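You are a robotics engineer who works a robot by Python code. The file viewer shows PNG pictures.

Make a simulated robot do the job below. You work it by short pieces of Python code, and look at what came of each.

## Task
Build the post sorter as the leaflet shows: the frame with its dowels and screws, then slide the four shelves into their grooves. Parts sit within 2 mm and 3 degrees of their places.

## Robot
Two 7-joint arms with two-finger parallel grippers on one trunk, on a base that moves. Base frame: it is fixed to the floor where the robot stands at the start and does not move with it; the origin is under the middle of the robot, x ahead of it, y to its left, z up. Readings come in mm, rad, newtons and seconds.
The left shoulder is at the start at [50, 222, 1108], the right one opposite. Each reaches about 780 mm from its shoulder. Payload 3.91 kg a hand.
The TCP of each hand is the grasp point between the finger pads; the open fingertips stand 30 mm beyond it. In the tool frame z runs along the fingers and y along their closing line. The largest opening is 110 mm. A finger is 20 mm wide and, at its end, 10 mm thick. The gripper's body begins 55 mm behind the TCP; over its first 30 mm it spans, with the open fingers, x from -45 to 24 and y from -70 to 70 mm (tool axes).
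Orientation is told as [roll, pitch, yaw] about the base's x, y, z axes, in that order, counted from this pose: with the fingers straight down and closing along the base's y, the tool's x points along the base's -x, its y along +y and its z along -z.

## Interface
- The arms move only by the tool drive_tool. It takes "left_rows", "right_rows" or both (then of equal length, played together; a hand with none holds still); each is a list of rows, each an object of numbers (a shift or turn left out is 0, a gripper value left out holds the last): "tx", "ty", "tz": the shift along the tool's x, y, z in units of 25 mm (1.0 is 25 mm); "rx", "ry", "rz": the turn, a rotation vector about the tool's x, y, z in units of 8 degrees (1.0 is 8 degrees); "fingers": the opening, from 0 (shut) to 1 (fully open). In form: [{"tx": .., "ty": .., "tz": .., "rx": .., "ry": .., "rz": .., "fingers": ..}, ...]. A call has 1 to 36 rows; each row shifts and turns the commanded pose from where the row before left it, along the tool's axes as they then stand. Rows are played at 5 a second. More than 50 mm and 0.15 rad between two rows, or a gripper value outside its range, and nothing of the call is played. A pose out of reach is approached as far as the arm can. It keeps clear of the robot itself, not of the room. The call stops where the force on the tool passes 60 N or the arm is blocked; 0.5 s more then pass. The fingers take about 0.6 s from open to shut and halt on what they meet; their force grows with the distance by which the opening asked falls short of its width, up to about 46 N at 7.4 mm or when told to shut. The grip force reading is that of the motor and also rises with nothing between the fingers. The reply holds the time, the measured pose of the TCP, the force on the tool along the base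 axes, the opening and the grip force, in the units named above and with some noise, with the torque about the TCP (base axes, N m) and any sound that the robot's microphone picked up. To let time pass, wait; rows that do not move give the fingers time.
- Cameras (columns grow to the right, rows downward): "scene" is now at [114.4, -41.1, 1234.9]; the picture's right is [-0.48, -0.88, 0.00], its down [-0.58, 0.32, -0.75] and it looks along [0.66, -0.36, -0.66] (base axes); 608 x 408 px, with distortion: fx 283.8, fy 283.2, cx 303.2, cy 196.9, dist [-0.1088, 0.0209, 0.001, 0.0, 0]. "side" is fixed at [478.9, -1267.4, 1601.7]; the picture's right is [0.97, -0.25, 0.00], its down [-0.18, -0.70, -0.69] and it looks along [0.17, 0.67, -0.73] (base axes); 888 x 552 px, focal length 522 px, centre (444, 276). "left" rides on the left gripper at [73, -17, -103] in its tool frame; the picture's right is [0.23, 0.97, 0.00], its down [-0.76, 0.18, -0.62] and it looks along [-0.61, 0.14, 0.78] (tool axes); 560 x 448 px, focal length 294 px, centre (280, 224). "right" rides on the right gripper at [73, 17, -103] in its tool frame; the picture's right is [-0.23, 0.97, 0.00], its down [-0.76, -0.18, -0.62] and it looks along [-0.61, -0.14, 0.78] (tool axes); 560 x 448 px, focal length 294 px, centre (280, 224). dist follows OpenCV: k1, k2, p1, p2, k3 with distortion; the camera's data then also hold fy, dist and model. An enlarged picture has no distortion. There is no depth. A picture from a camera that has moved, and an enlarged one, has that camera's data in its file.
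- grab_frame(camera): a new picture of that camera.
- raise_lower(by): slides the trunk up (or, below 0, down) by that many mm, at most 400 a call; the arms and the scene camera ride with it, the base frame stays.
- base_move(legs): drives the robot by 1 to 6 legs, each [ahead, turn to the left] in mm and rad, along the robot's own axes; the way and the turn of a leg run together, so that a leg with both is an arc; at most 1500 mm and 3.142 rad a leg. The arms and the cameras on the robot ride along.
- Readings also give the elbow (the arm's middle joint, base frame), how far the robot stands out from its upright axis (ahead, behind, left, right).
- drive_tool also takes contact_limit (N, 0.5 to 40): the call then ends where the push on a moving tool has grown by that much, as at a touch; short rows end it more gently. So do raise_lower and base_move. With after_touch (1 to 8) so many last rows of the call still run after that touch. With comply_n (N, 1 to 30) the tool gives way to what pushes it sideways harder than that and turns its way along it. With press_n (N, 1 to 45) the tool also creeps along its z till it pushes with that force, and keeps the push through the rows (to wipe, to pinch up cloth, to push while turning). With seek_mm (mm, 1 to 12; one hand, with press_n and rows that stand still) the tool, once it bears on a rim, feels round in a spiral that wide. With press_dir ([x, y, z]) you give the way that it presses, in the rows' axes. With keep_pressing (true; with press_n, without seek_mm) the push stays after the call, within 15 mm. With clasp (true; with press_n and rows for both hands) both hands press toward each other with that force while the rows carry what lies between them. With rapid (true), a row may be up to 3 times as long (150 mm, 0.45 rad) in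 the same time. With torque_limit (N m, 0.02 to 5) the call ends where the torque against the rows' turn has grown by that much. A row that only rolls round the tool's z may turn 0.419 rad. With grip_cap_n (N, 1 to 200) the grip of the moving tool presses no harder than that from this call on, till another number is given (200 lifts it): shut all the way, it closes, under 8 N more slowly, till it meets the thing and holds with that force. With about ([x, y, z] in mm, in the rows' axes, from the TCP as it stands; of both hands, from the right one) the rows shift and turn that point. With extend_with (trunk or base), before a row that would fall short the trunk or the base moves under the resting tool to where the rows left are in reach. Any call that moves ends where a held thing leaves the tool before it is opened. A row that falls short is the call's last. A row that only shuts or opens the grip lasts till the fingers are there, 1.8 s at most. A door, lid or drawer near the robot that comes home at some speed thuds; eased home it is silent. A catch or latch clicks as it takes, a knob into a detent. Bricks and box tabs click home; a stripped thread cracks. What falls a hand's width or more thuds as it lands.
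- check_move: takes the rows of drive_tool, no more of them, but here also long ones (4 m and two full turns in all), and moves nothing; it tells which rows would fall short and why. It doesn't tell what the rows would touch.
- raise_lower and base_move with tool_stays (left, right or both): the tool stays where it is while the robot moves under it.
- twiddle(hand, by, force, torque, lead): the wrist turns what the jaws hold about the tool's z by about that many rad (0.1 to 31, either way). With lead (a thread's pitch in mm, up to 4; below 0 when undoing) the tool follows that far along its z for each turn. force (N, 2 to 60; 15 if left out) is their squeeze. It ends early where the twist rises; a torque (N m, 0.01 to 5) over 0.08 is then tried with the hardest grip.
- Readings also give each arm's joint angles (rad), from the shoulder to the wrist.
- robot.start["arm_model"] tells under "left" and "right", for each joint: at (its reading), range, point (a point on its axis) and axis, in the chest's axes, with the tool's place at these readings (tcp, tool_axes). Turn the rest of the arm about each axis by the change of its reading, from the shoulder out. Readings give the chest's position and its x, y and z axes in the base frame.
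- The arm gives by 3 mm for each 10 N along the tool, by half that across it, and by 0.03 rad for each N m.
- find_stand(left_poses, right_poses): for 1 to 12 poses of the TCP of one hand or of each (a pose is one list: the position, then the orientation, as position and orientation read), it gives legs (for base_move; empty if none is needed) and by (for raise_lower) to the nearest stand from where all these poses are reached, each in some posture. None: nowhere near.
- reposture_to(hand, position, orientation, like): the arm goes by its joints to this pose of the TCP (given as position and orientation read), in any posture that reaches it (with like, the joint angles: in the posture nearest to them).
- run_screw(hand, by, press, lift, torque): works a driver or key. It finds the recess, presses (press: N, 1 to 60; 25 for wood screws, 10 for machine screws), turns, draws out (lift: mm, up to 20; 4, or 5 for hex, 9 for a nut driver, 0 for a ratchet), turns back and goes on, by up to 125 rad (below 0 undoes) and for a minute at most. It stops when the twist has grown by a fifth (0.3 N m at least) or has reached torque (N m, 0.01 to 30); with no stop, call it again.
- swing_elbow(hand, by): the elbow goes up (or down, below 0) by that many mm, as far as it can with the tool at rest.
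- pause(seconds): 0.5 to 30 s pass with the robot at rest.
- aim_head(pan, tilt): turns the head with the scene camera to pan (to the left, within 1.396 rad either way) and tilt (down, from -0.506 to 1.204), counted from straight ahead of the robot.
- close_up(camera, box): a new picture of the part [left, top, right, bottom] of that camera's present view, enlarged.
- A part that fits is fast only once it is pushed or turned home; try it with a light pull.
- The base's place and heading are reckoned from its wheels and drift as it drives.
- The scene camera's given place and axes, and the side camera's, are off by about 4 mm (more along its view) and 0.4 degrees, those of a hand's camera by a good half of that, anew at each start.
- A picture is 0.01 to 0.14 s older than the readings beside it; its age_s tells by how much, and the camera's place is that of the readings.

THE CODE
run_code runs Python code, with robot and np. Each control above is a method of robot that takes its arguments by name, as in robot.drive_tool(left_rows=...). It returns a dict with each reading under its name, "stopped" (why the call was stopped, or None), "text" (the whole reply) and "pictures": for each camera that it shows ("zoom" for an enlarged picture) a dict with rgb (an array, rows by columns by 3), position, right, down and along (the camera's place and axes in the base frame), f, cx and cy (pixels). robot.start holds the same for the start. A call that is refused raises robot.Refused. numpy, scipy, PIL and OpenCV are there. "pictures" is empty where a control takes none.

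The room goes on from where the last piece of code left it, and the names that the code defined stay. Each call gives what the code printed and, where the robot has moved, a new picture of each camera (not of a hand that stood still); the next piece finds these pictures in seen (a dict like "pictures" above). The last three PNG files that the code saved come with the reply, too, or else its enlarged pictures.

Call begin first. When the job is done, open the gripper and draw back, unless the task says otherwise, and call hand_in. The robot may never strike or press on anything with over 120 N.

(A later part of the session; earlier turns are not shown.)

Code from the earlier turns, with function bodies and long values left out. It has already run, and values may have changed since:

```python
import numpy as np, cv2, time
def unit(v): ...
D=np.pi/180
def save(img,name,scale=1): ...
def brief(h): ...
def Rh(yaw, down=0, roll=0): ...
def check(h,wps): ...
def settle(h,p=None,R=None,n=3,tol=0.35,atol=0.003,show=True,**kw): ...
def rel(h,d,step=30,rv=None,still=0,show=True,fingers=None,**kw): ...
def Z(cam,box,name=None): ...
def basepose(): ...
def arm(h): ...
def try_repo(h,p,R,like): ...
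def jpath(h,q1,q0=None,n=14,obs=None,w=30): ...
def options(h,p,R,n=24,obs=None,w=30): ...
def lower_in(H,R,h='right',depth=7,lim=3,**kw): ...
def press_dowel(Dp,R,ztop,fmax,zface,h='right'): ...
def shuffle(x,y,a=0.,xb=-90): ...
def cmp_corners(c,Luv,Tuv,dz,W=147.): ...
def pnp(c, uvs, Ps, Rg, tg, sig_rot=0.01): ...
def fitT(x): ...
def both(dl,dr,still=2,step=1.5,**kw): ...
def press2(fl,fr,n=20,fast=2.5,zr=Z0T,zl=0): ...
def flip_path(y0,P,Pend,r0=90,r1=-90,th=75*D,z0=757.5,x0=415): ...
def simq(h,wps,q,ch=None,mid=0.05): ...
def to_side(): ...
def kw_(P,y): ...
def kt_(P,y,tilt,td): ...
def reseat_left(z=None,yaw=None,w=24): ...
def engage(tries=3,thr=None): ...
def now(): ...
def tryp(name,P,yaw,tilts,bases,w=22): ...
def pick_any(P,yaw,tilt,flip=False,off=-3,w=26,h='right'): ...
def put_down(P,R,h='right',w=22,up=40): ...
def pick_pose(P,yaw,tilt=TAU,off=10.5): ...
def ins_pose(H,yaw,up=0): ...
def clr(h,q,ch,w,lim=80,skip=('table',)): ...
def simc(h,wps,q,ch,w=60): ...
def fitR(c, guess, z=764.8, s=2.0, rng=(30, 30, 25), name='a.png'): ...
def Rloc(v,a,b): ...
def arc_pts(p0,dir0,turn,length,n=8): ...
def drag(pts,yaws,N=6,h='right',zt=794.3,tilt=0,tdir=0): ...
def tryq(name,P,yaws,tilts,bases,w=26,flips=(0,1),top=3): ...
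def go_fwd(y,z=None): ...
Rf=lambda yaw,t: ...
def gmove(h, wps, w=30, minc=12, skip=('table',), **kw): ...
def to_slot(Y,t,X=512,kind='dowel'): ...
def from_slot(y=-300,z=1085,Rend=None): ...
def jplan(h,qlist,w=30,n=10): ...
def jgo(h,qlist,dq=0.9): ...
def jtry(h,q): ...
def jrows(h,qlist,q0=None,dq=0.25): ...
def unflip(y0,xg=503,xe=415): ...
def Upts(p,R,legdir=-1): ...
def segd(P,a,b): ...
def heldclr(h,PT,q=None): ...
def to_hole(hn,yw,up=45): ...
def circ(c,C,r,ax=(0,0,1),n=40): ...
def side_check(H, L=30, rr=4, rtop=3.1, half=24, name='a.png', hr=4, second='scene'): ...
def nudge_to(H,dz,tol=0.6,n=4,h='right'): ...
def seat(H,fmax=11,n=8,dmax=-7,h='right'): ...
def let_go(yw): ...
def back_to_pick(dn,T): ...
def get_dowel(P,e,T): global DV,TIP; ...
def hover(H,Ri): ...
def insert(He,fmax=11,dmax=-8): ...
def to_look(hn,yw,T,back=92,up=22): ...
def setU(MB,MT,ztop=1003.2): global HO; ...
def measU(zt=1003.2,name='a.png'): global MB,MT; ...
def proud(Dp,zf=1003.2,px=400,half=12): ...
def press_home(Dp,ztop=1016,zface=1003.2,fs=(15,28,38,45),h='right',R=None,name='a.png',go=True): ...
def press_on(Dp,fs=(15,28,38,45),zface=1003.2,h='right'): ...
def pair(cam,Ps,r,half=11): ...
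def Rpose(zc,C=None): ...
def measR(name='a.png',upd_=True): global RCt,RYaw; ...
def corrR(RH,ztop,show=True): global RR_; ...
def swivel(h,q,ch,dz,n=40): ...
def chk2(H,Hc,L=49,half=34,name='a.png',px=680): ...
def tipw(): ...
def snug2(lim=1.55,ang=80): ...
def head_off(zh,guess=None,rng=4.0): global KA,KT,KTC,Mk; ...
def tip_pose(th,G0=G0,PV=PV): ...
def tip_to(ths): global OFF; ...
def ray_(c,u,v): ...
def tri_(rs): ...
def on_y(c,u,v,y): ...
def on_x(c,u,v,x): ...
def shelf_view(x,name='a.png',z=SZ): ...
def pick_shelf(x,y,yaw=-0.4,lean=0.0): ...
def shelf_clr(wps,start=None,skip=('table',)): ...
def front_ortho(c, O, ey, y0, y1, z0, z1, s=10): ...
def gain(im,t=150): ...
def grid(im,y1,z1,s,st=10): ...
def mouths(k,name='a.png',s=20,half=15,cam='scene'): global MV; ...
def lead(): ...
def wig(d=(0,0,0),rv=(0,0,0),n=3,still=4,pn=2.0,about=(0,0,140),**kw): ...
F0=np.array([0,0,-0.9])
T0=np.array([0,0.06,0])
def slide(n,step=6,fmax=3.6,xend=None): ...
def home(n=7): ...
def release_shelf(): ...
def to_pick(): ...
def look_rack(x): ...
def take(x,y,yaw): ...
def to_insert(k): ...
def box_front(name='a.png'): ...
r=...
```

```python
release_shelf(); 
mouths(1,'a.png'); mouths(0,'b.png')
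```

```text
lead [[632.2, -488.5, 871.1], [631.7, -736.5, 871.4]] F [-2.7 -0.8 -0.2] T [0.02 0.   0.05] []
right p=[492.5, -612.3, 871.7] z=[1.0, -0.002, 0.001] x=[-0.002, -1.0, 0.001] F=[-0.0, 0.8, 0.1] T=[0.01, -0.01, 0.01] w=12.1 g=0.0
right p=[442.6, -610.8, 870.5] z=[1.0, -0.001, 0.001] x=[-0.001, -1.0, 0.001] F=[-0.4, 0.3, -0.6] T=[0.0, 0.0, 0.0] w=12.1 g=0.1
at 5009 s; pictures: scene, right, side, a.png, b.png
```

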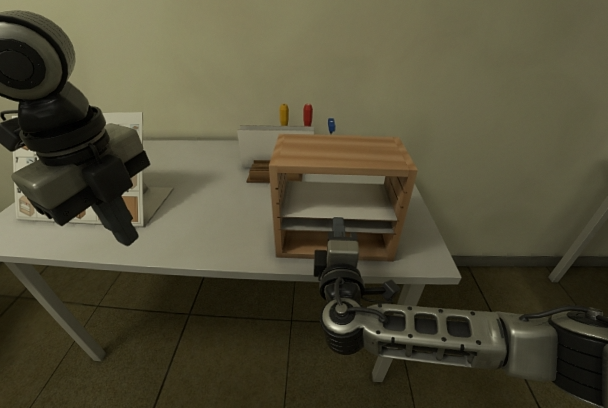

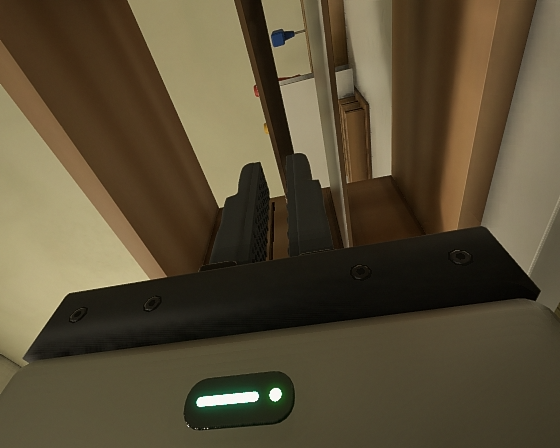

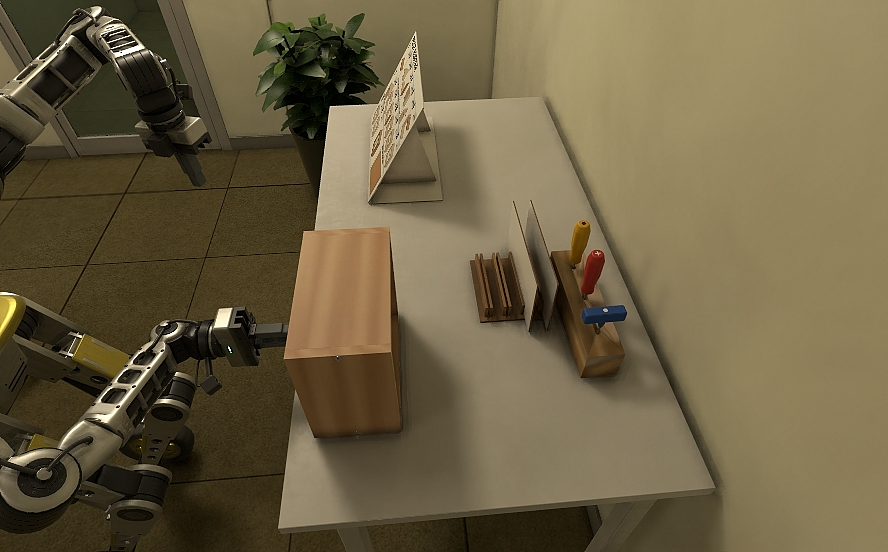

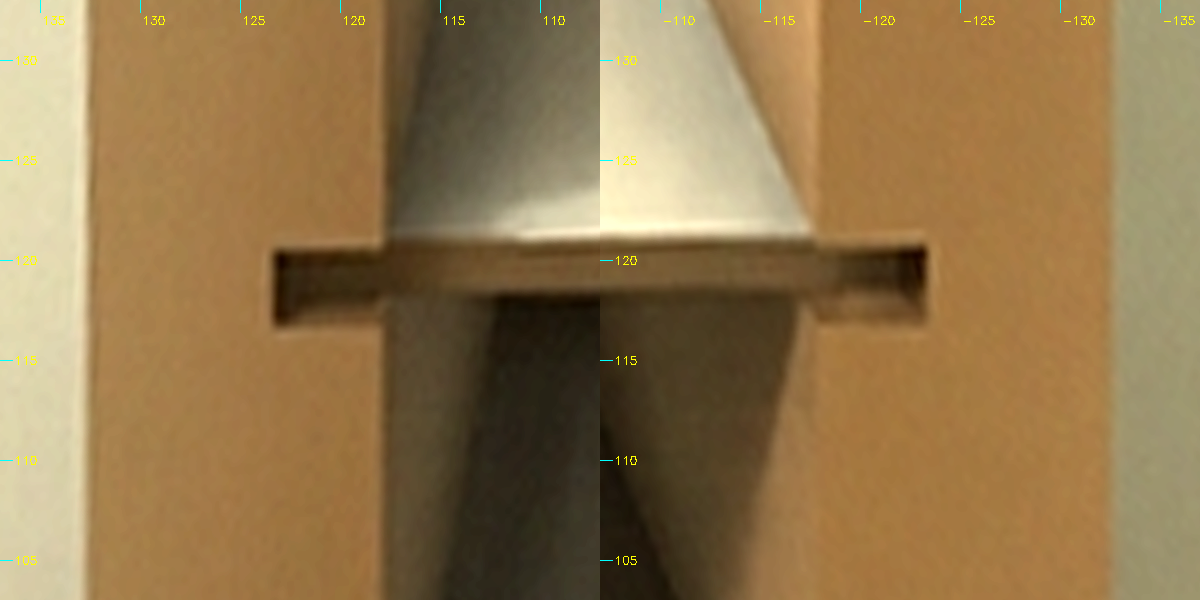

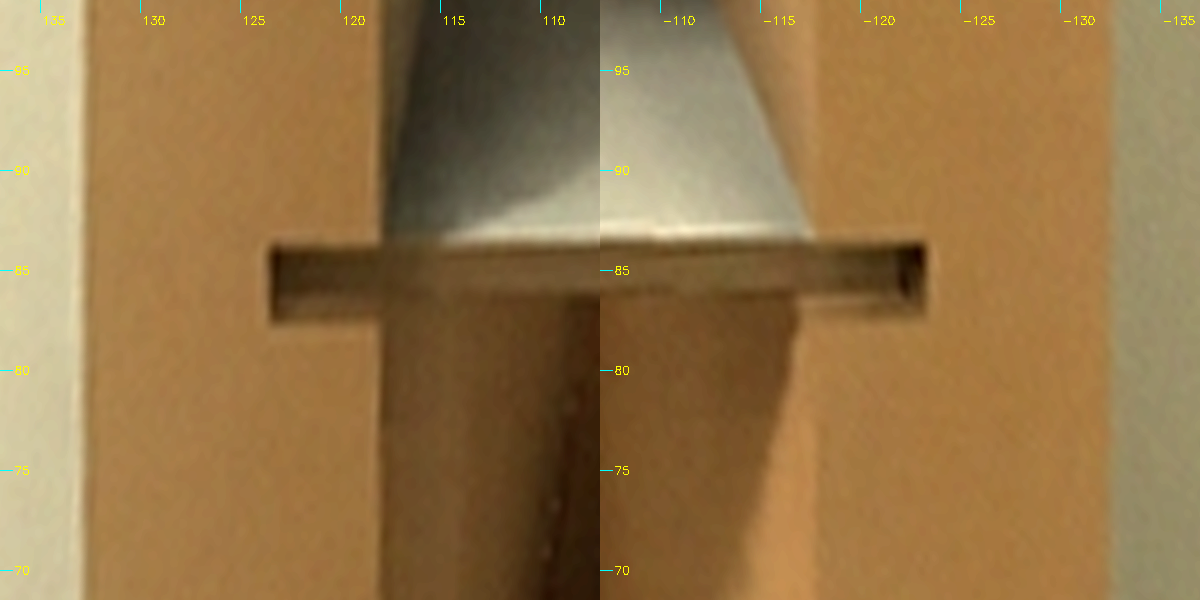

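```python
ok=to_pick(); print(ok, basepose())
```

```text
right p=[349.3, -827.1, 1029.0] z=[0.347, 0.002, -0.938] x=[-0.165, -0.984, -0.063] F=[-1.2, 0.3, 0.1] T=[-0.0, 0.01, 0.01] w=12.1 g=0.1 [ 1.46  1.03 -1.07  2.01  1.4  -1.75 -0.49] {}
[ 350.21 -828.76 1122.2 ] [ 273.25 -330.65 1121.  ]
legs [[0.0, 0.714], [365.661, 0.0], [0.0, 0.425]]
stopped None base [ 186.58 -320.75    1.15]
[]
True (np.float64(186.5803554866827), np.float64(-320.74807076710454), np.float64(1.147725642884881))
at 5021 s; pictures: scene, right, left, side
```

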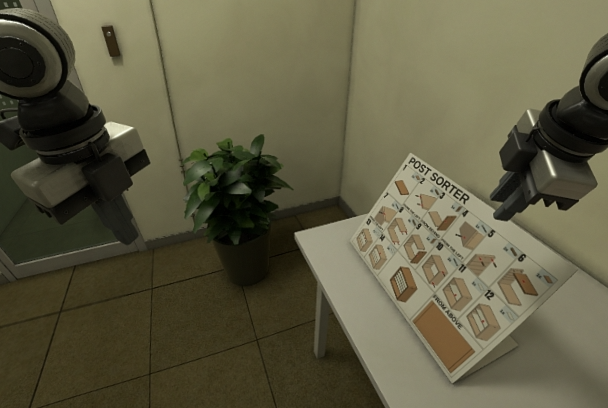

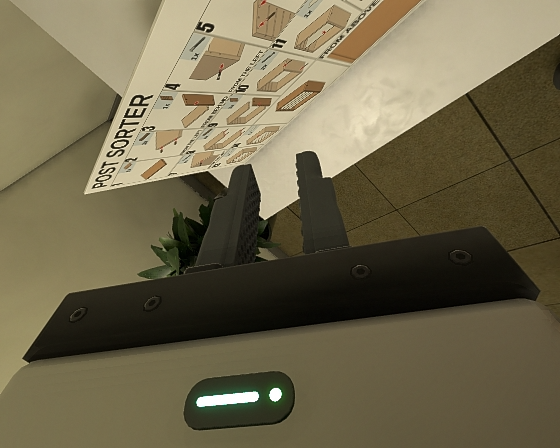

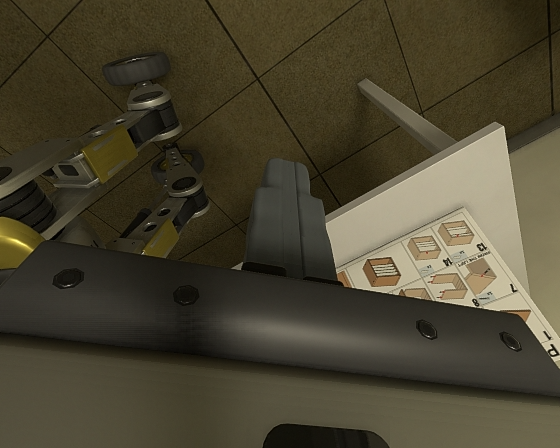

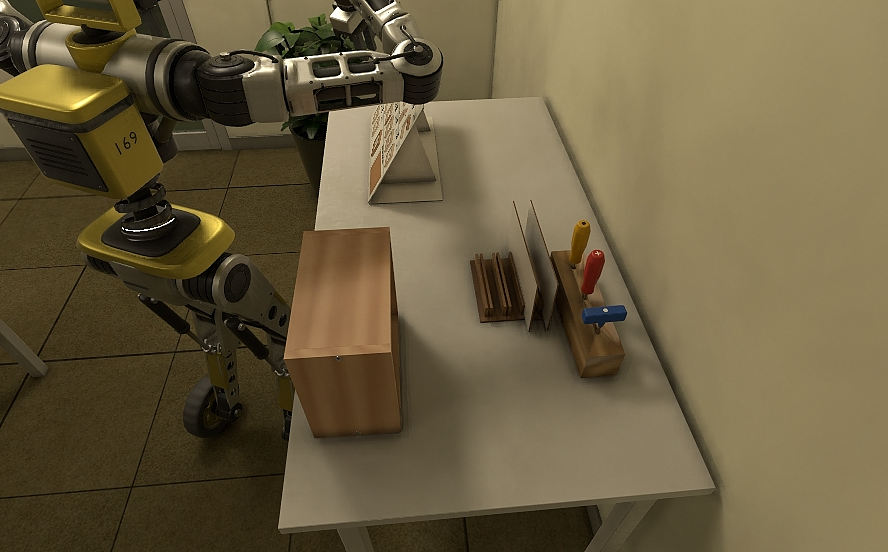

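```python
c=Z('scene',[345,190,515,350]); save(gain(c['rgb']),'b.png')
f_=look_rack(904.4)
```

```text
right p=[859.3, -501.6, 1009.6] z=[0.006, -0.004, -1.0] x=[-0.007, 1.0, -0.004] F=[-0.3, 0.6, 0.0] T=[-0.02, 0.03, 0.01] w=22.2 g=0.0 [ 1.43  2.14 -1.56  1.44  1.66 -1.46  2.01] {}
at 5029 s; pictures: scene, right, side, b.png, a.png
```

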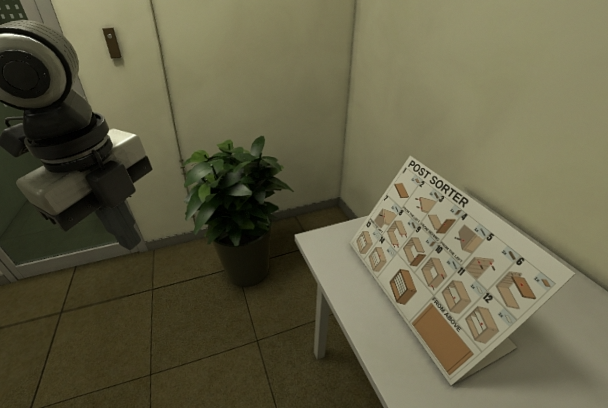

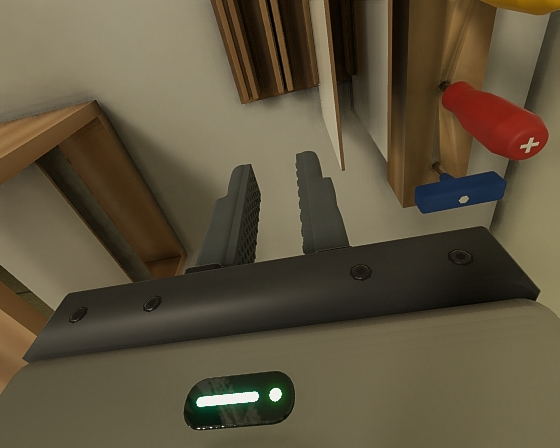

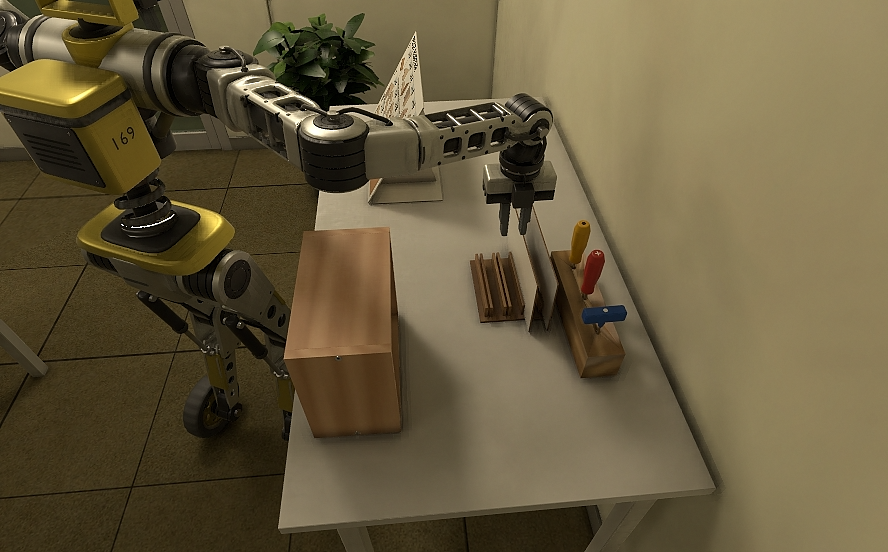

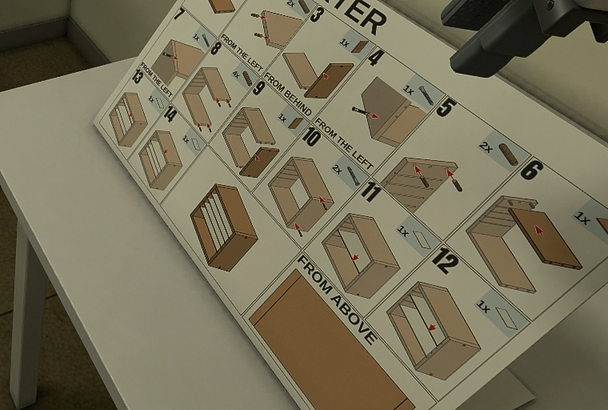

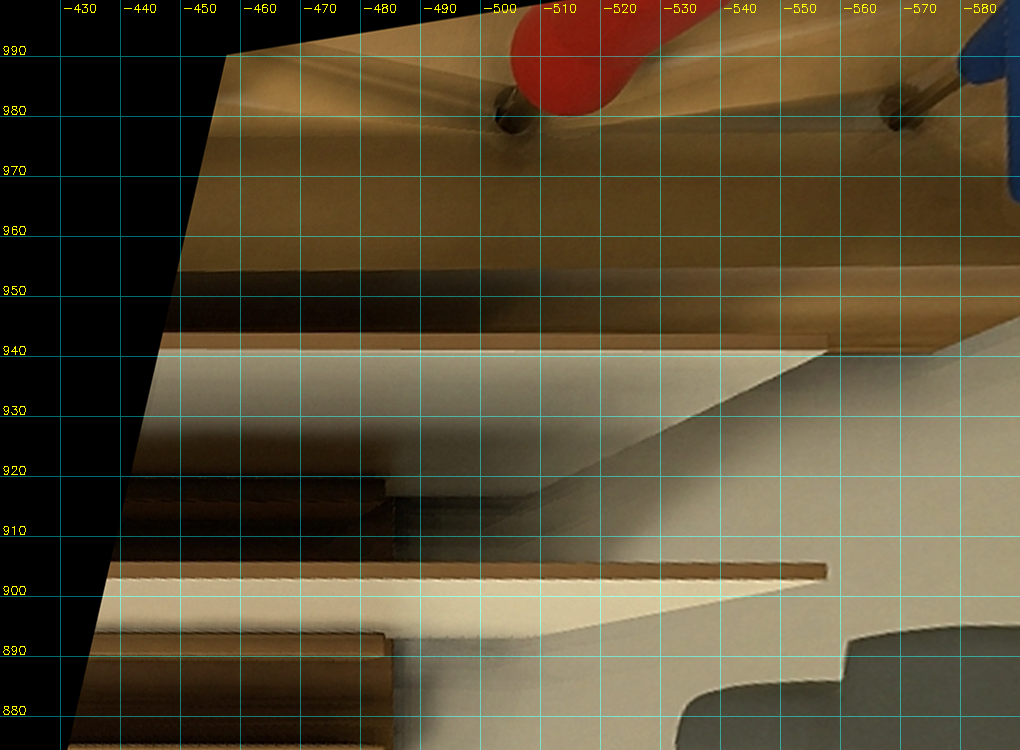

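```python
print(f_(827,571.5), f_(110,570))
ok=take(904.4,-433.6,-0.15); print(ok)
```

```text
[ 904.15 -557.83  887.  ] [ 904.4  -438.33  887.  ]
right p=[908.1, -434.0, 933.6] z=[-0.001, -0.004, -1.0] x=[0.003, 1.0, -0.004] F=[-0.2, 0.5, -0.1] T=[0.01, -0.02, -0.02] w=22.2 g=0.2 [ 1.4   1.84 -1.75  1.2   1.74 -1.27  2.05] {'rack': 13, 'drv': 32}
settled 2 err [-0.53  0.31 -0.9 ] 0.0045
right p=[904.6, -434.1, 889.9] z=[-0.004, -0.001, -1.0] x=[0.004, 1.0, -0.001] F=[-0.8, -0.0, -0.9] T=[0.02, 0.05, 0.02] w=2.1 g=46.1
right p=[906.0, -433.9, 949.8] z=[-0.004, -0.001, -1.0] x=[0.004, 1.0, -0.001] F=[1.0, -0.0, -1.5] T=[0.01, 0.0, 0.0] w=2.1 g=45.6
right p=[902.5, -432.7, 1060.6] z=[-0.004, -0.001, -1.0] x=[0.004, 1.0, -0.001] F=[0.1, 0.1, -1.9] T=[-0.02, -0.01, -0.01] w=2.1 g=46.1
True
at 5045 s; pictures: scene, right, side
```

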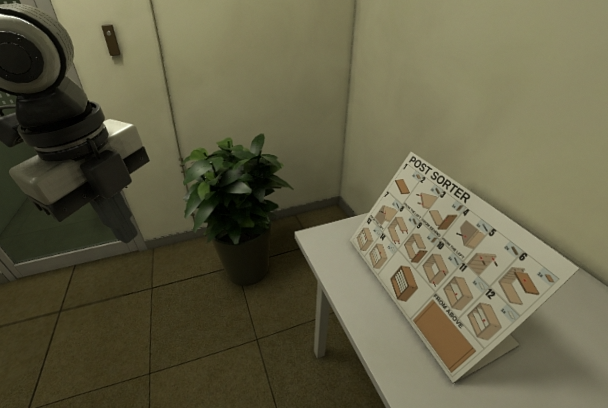

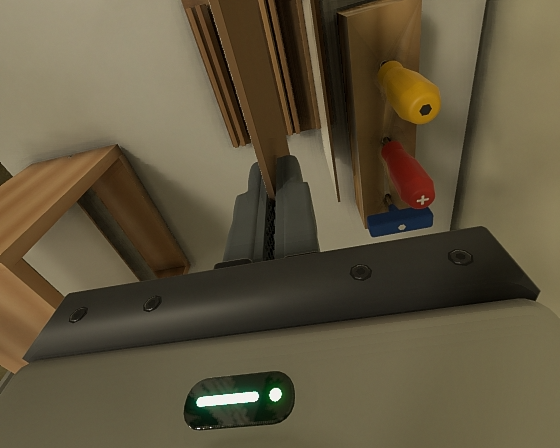

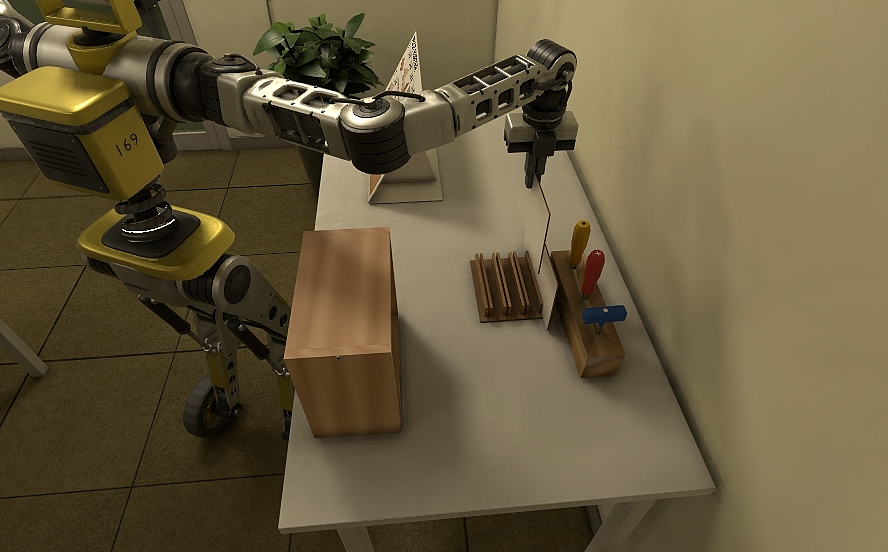

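```python
ok=to_insert(2); print(ok,basepose())
if ok: box_front()
```

```text
shelf [ 800. -400. 1150.] {'rack': 64}
  shelf [ 730. -330. 1180.] {}
  shelf [ 660. -230. 1195.] {'leaf': 57}
  shelf [ 600. -120. 1200.] {'leaf': 45}
right p=[599.3, -120.9, 1199.6] z=[0.173, 0.366, -0.914] x=[0.899, -0.438, -0.005] F=[0.0, -0.7, -0.7] T=[-0.04, -0.01, 0.02] w=2.1 g=46.5 [ 1.34  1.25 -0.68  2.29  1.6  -1.9  -0.59] {}
legs [[0.0, -0.434], [-365.754, 0.0], [0.0, -0.713]]
stopped None base [ -86.68 -557.26    0.01]
[]
right p=[272.6, -851.3, 1111.1] z=[0.404, -0.004, -0.915] x=[-0.023, -1.0, -0.006] F=[0.6, -0.1, -0.4] T=[-0.0, 0.02, -0.01] w=2.1 g=46.3
True (np.float64(-86.67979288811325), np.float64(-557.262470561672), np.float64(0.008725642884880952))
at 5063 s; pictures: scene, right, left, side, a.png
```

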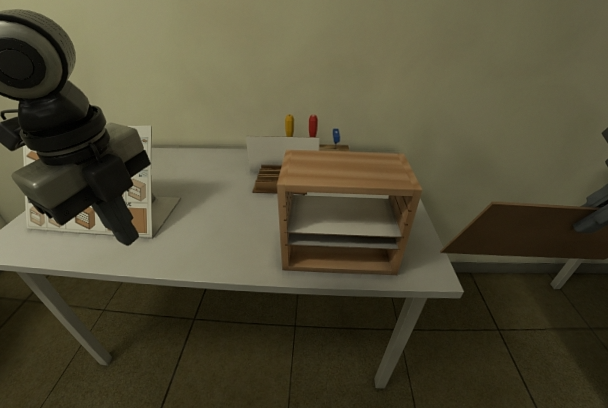

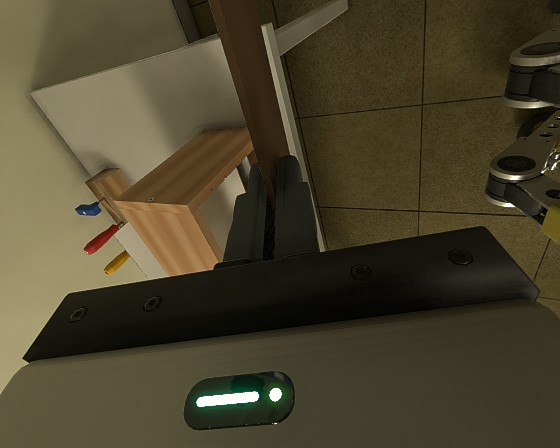

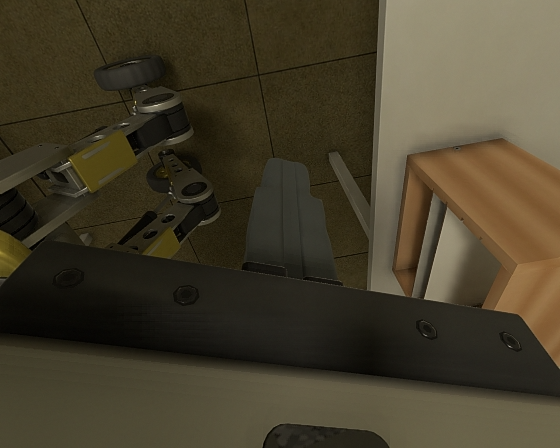

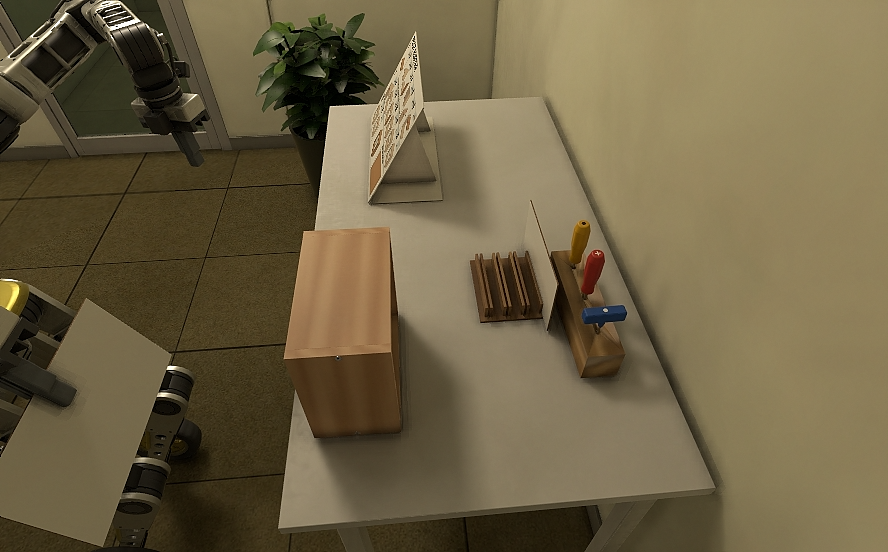

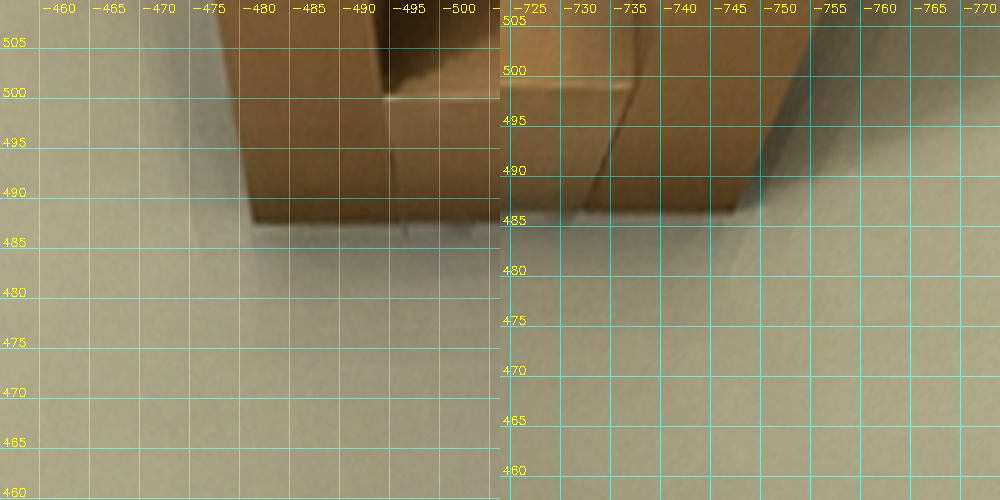

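```python
cl=np.array([487.5,-481.3,750]); cr=np.array([486.2,-747.5,750])
BO=(cl+cr)/2; EY=unit(cl-cr); byaw=np.degrees(np.arctan2(-EY[0],EY[1])); print(BO,byaw)
def approach(k):
    dz=34.5*k; RI=Rh((byaw+0.1)*D,0,90*D); yc=BO[1]+3.3; x0=BO[0]-162
    wps=[([360,-800,930+dz],Rh(0,62*D,90*D)),([335,-720,870+dz],Rh(0,35*D,90*D)),([320,-650,840+dz],Rh(0,12*D,90*D)),([x0,yc,830+dz],RI)]
    shelf_clr(wps); t=check('right',wps)['text']; print(t[:300])
    if 'every row is in reach' not in t: return False
    gmove('right',wps,w=3,astep=0.11)
    settle('right',[x0,yc,830.5+dz],RI)
    r=rel('right',[17,0,0],step=4,contact_limit=2,still=2)
    r=rel('right',[17,0,0],step=1,contact_limit=1.5,still=2)
    print(lead()); mouths(k); return True
approach(2)
```

```text
[ 486.85 -614.4   750.  ] -0.2798043623134593
  shelf [ 360. -800.  999.] {'U': 61}
  shelf [ 335. -720.  939.] {'U': 37}
  shelf [ 320. -650.  909.] {'U': 30}
  shelf [ 325. -611.  899.] {'U': 22}
every row is in reach
right p=[323.6, -611.7, 899.7] z=[1.0, 0.003, 0.001] x=[0.003, -1.0, 0.004] F=[-0.5, 0.5, -1.5] T=[-0.03, 0.09, -0.01] w=2.1 g=45.7 [ 0.66  0.48 -1.62  2.05 -0.93 -1.61  0.02] {}
settled 2 err [-0.38  0.29 -0.9 ] 0.0071
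right p=[342.0, -612.4, 899.5] z=[1.0, -0.008, 0.001] x=[-0.008, -1.0, -0.005] F=[0.2, -0.8, -0.7] T=[0.01, 0.09, -0.01] w=2.1 g=46.6
STOP stopped in row 14 (right hand): the force on the tool changed by as much as was asked; the commanded pose now lies on the row's line, as far along as the tool got
right p=[352.5, -610.5, 897.7] z=[1.0, -0.007, 0.001] x=[-0.007, -1.0, -0.005] F=[-0.8, -0.5, -0.9] T=[0.0, 0.05, 0.05] w=2.1 g=46.0
[array([ 493.36, -487.5 ,  898.49]), array([ 491.61, -735.49,  897.25])]
at 5074 s; pictures: scene, right, side, a.png
```

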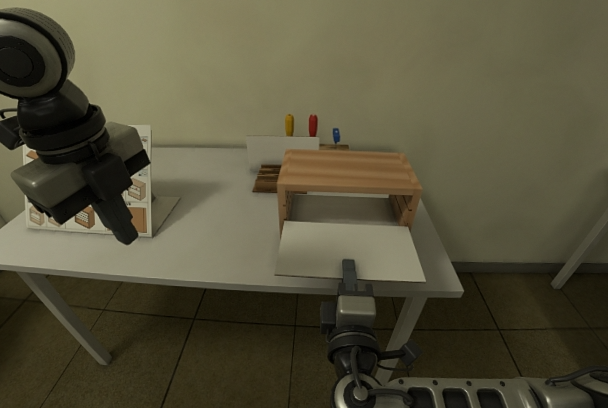

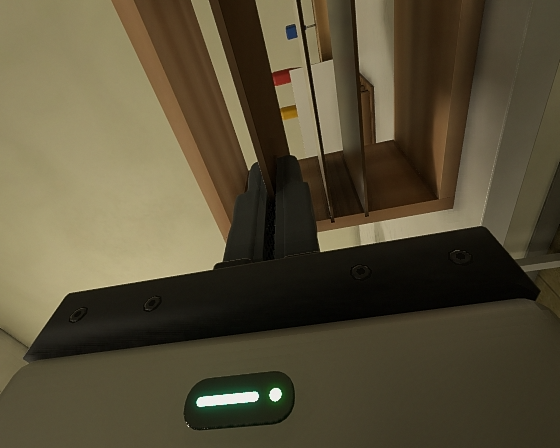

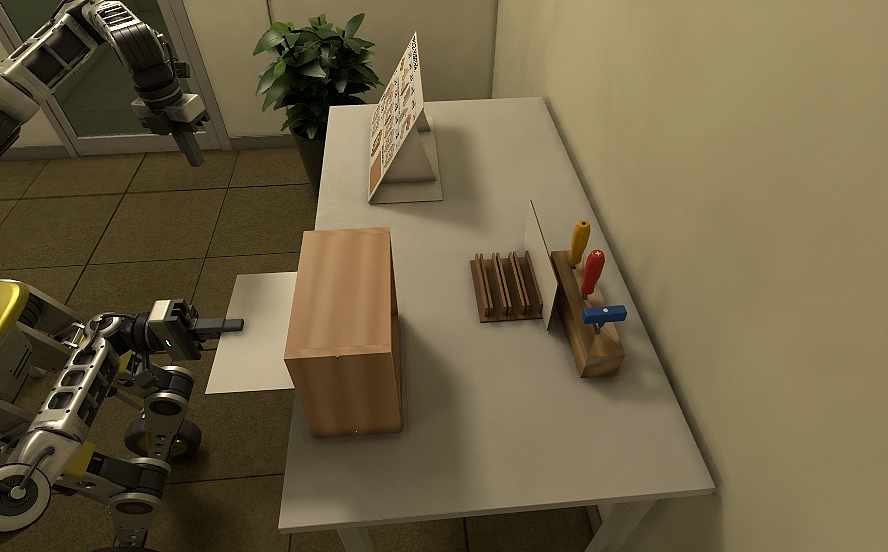

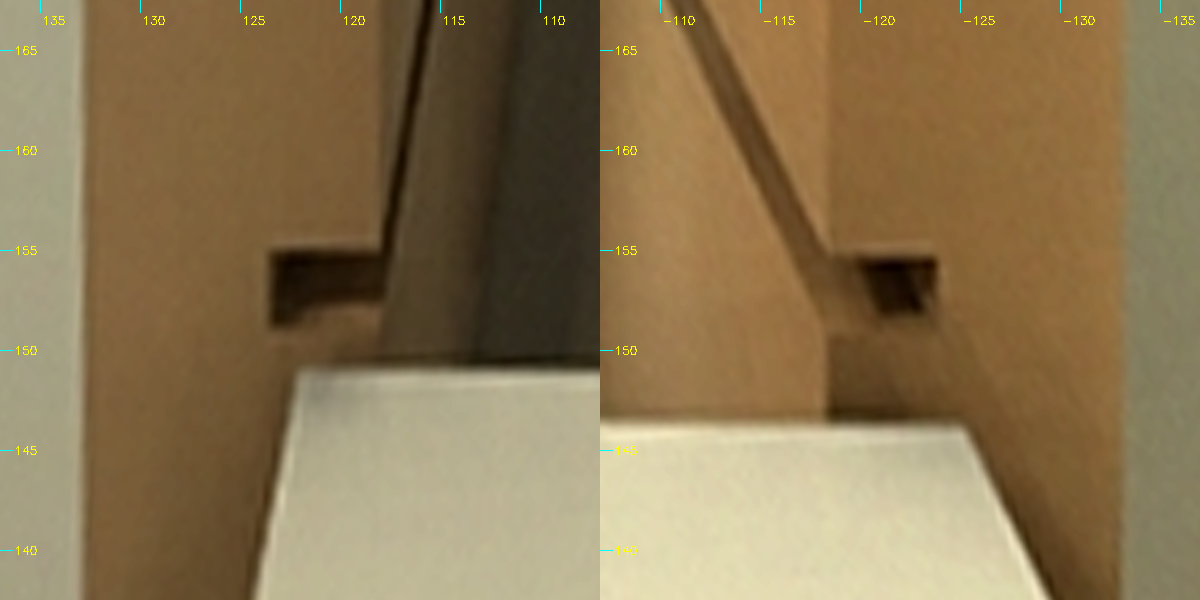

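```python
r=wig(d=(0,1.0,2.5),rv=(-0.3,0,0.33),pn=1.5,n=4)
mouths(2)
```

```text
lead [[494.9, -486.8, 900.4], [494.6, -734.8, 901.9]] F [-1.2 -1.3 -1.2] T [-0.04  0.07  0.04] []
at 5076 s; pictures: scene, side, a.png
```

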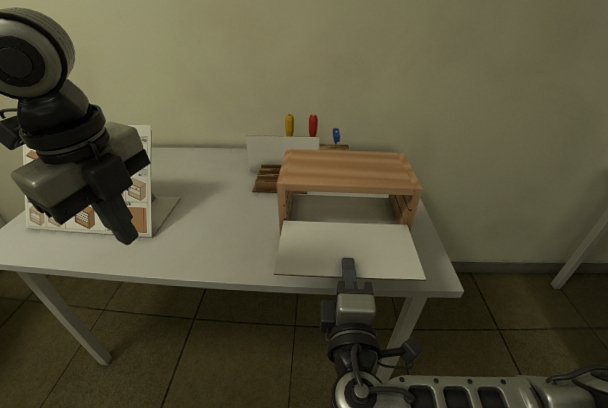

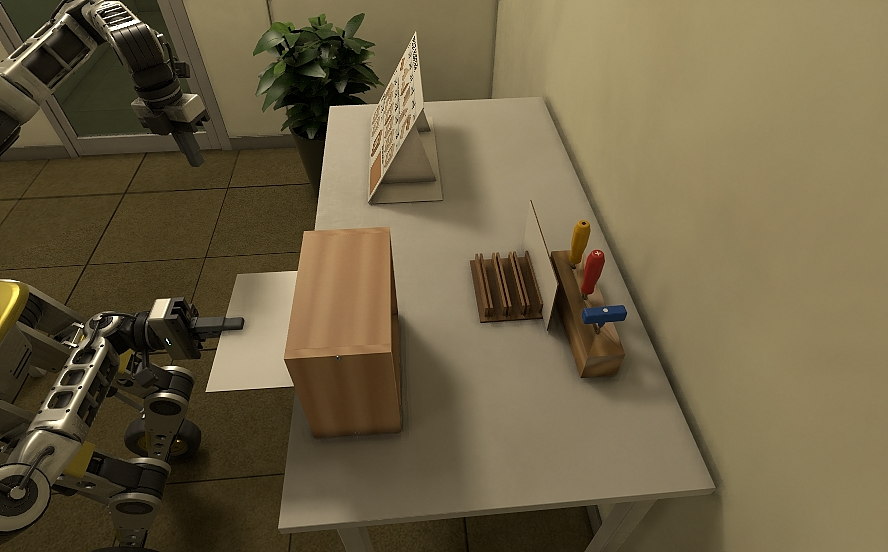

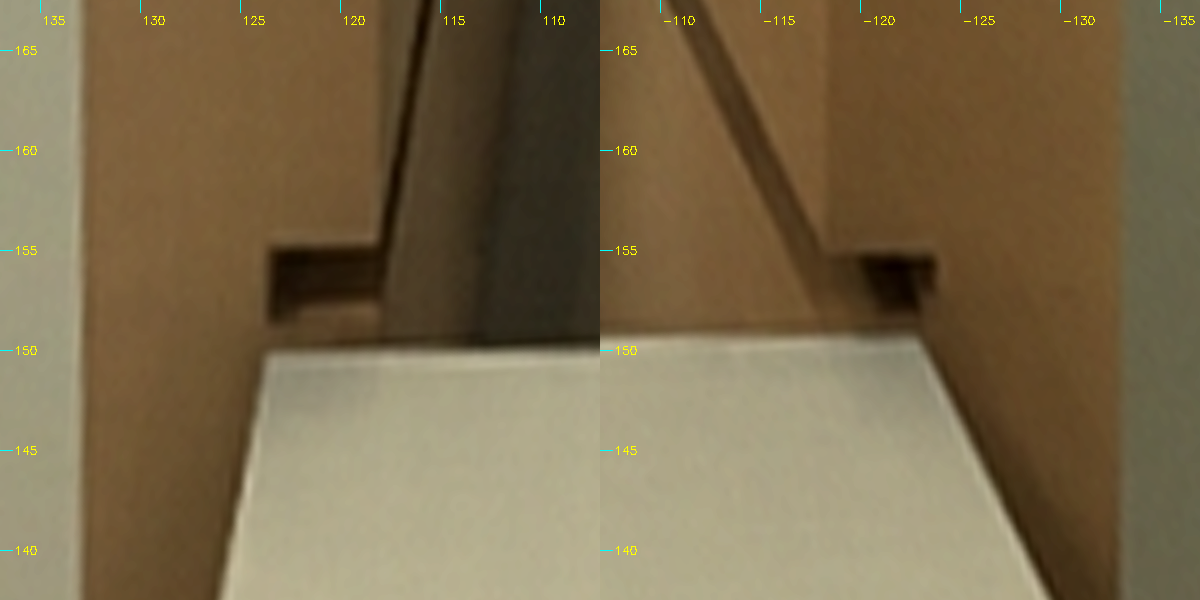

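```python
r=wig(d=(0,-0.55,4.0),rv=(0.18,0,0),pn=1.5,n=5)
mouths(2)
```

```text
lead [[494.6, -485.3, 903.9], [495.1, -733.3, 905.4]] F [-1.8 -0.5 -0.7] T [-0.06  0.18  0.15] []
at 5078 s; pictures: scene, right, side, a.png
```

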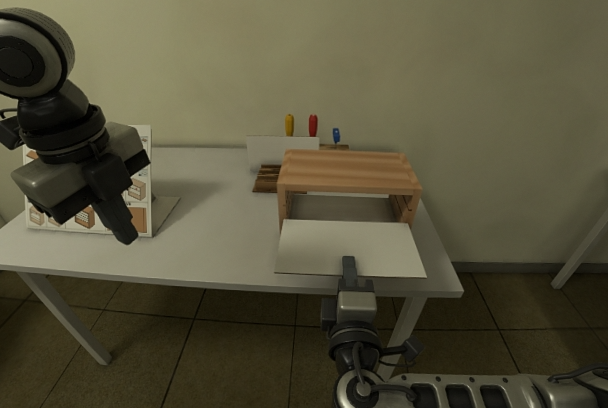

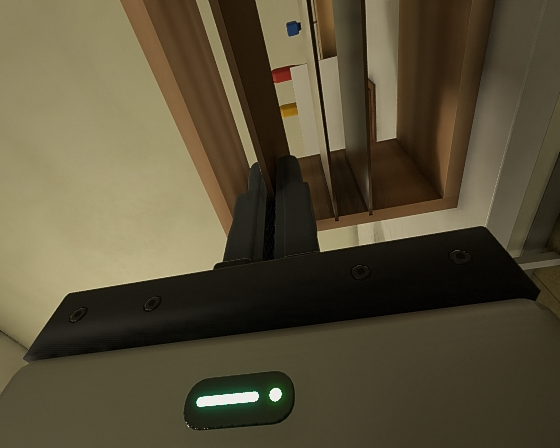

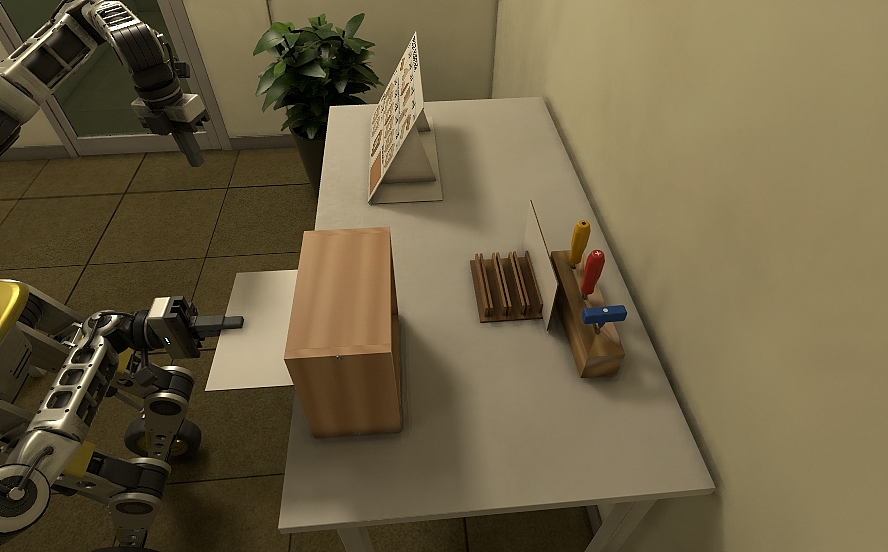

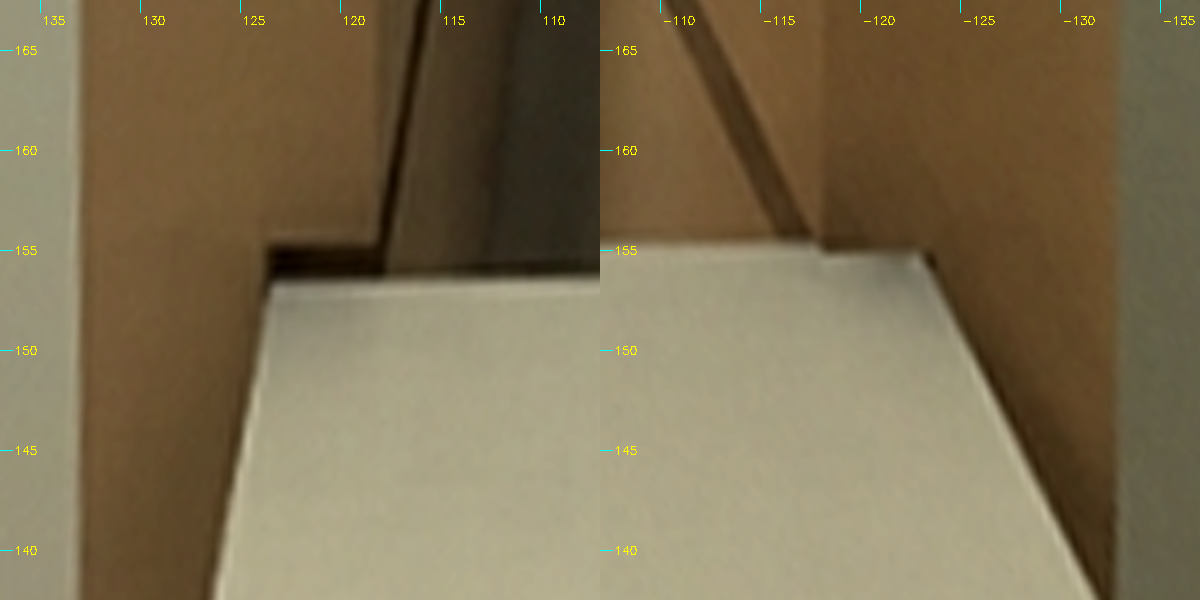

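```python
r=wig(d=(0,0,0.5),rv=(0.25,0,0),pn=1.5,n=3)
mouths(2)
```

```text
lead [[496.9, -486.7, 906.5], [497.4, -734.7, 905.7]] F [ 0.   2.  -1.5] T [-0.02  0.07  0.03] []
at 5080 s; pictures: scene, side, a.png
```

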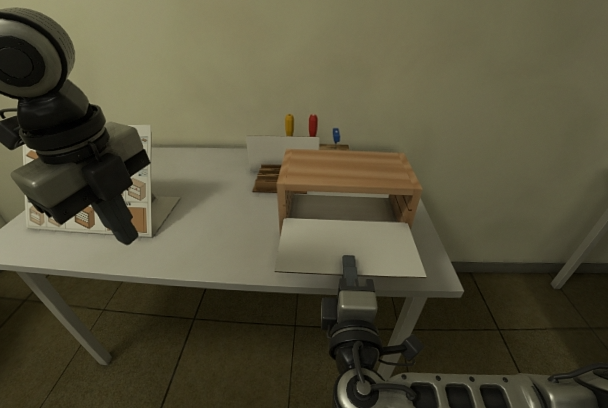

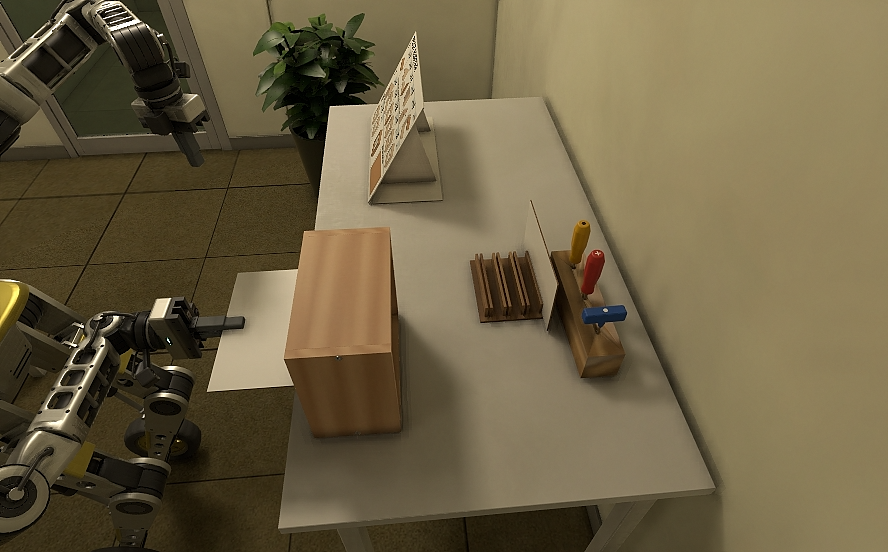

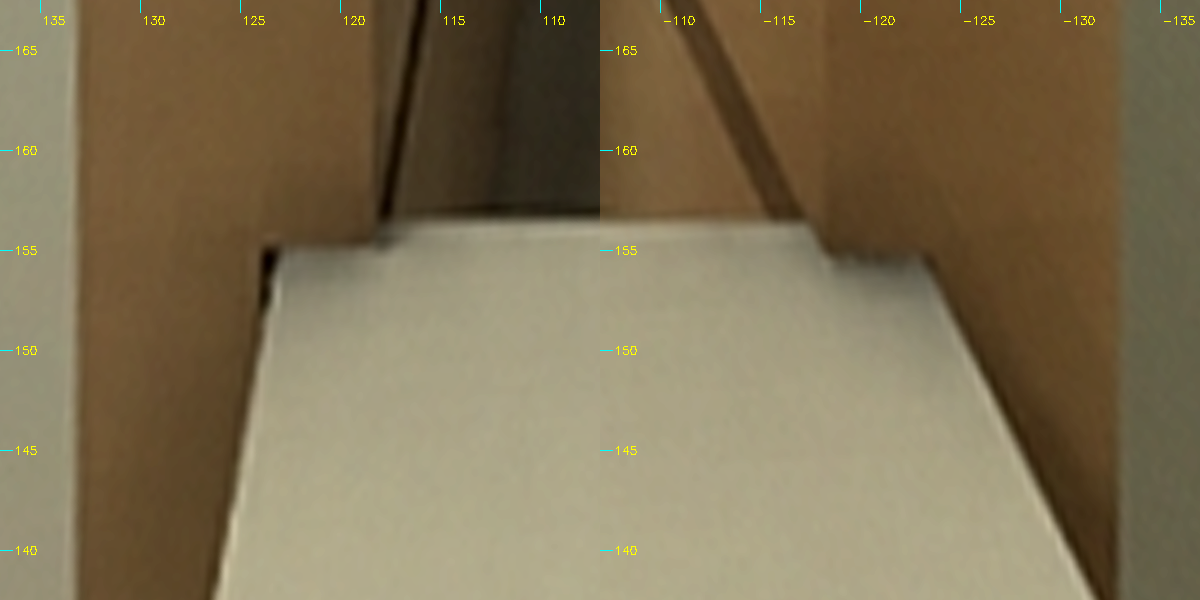

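```python
r=wig(d=(2,0.3,0),rv=(0,0,-0.1),pn=0,n=4,contact_limit=3)
if not r['stopped']: r=slide(4,5)
if not r['stopped']: r=slide(14,9,xend=483)
```

```text
lead [[501.0, -487.1, 906.8], [501.0, -735.1, 906.0]] F [ 0.3  0.6 -1.1] T [-0.04  0.05  0.01] []
[ 365.  -610.4  906.8] yaw 0.23 pit -0.05 [-1.2 -0.2 -2. ] [-0.03  0.06  0.03] 
[ 370.  -612.1  903.5] yaw 0.17 pit 0.24 [0.3 0.4 0.3] [-0.03  0.02  0.07] 
[ 374.6 -611.7  903.7] yaw 0.05 pit 0.24 [ 0.9  0.4 -0.1] [-0.04 -0.04 -0.01] 
[ 379.7 -610.3  906.1] yaw -0.0 pit -0.05 [-0.2  0.7  0.6] [-0.02  0.08 -0.03] 
[ 388.6 -610.1  904.4] yaw 0.11 pit 0.01 [-0.7  0.2 -0.5] [ 0.   -0.01 -0.03] 
[ 398.7 -611.   904.4] yaw -0.0 pit -0.05 [-0.3  0.  -0.2] [-0.04  0.03 -0.02] 
[ 407.  -610.7  904. ] yaw -0.0 pit 0.01 [-0.   0.1  0. ] [ 0.01 -0.06 -0.06] 
[ 415.8 -610.1  905.4] yaw -0.0 pit 0.01 [-0.4  0.9 -0.1] [0.01 0.   0.01] 
[ 424.6 -611.4  904.8] yaw -0.0 pit -0.05 [-0.3 -0.1  1.2] [-0.04  0.03 -0.04] 
[ 434.3 -612.   903.4] yaw -0.0 pit 0.01 [0.8 0.5 0.6] [-0.01 -0.03 -0.03] 
[ 443.  -610.6  905.7] yaw -0.0 pit -0.05 [ 0.  -0.8 -0.3] [-0.    0.01 -0.06] 
[ 451.7 -611.   904.4] yaw -0.0 pit 0.01 [0.7 0.1 1.6] [-0.05 -0.03 -0.05] 
[ 461.6 -610.9  905.3] yaw -0.0 pit 0.01 [-0.2 -0.1 -0.2] [-0.02 -0.01 -0.08] 
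[ 470.5 -610.8  903.7] yaw 0.11 pit -0.05 [-0.3 -0.2  0.6] [-0.02 -0.    0.01] 
[ 479.5 -610.   904.7] yaw -0.0 pit -0.05 [-0.2 -0.1 -0.1] [-0.05 -0.03 -0.05] 
[ 488.4 -611.8  905.1] yaw 0.11 pit 0.01 [-1.5  2.8  0.2] [ 0.01 -0.05  0.  ]
at 5109 s; pictures: scene, right, side
```

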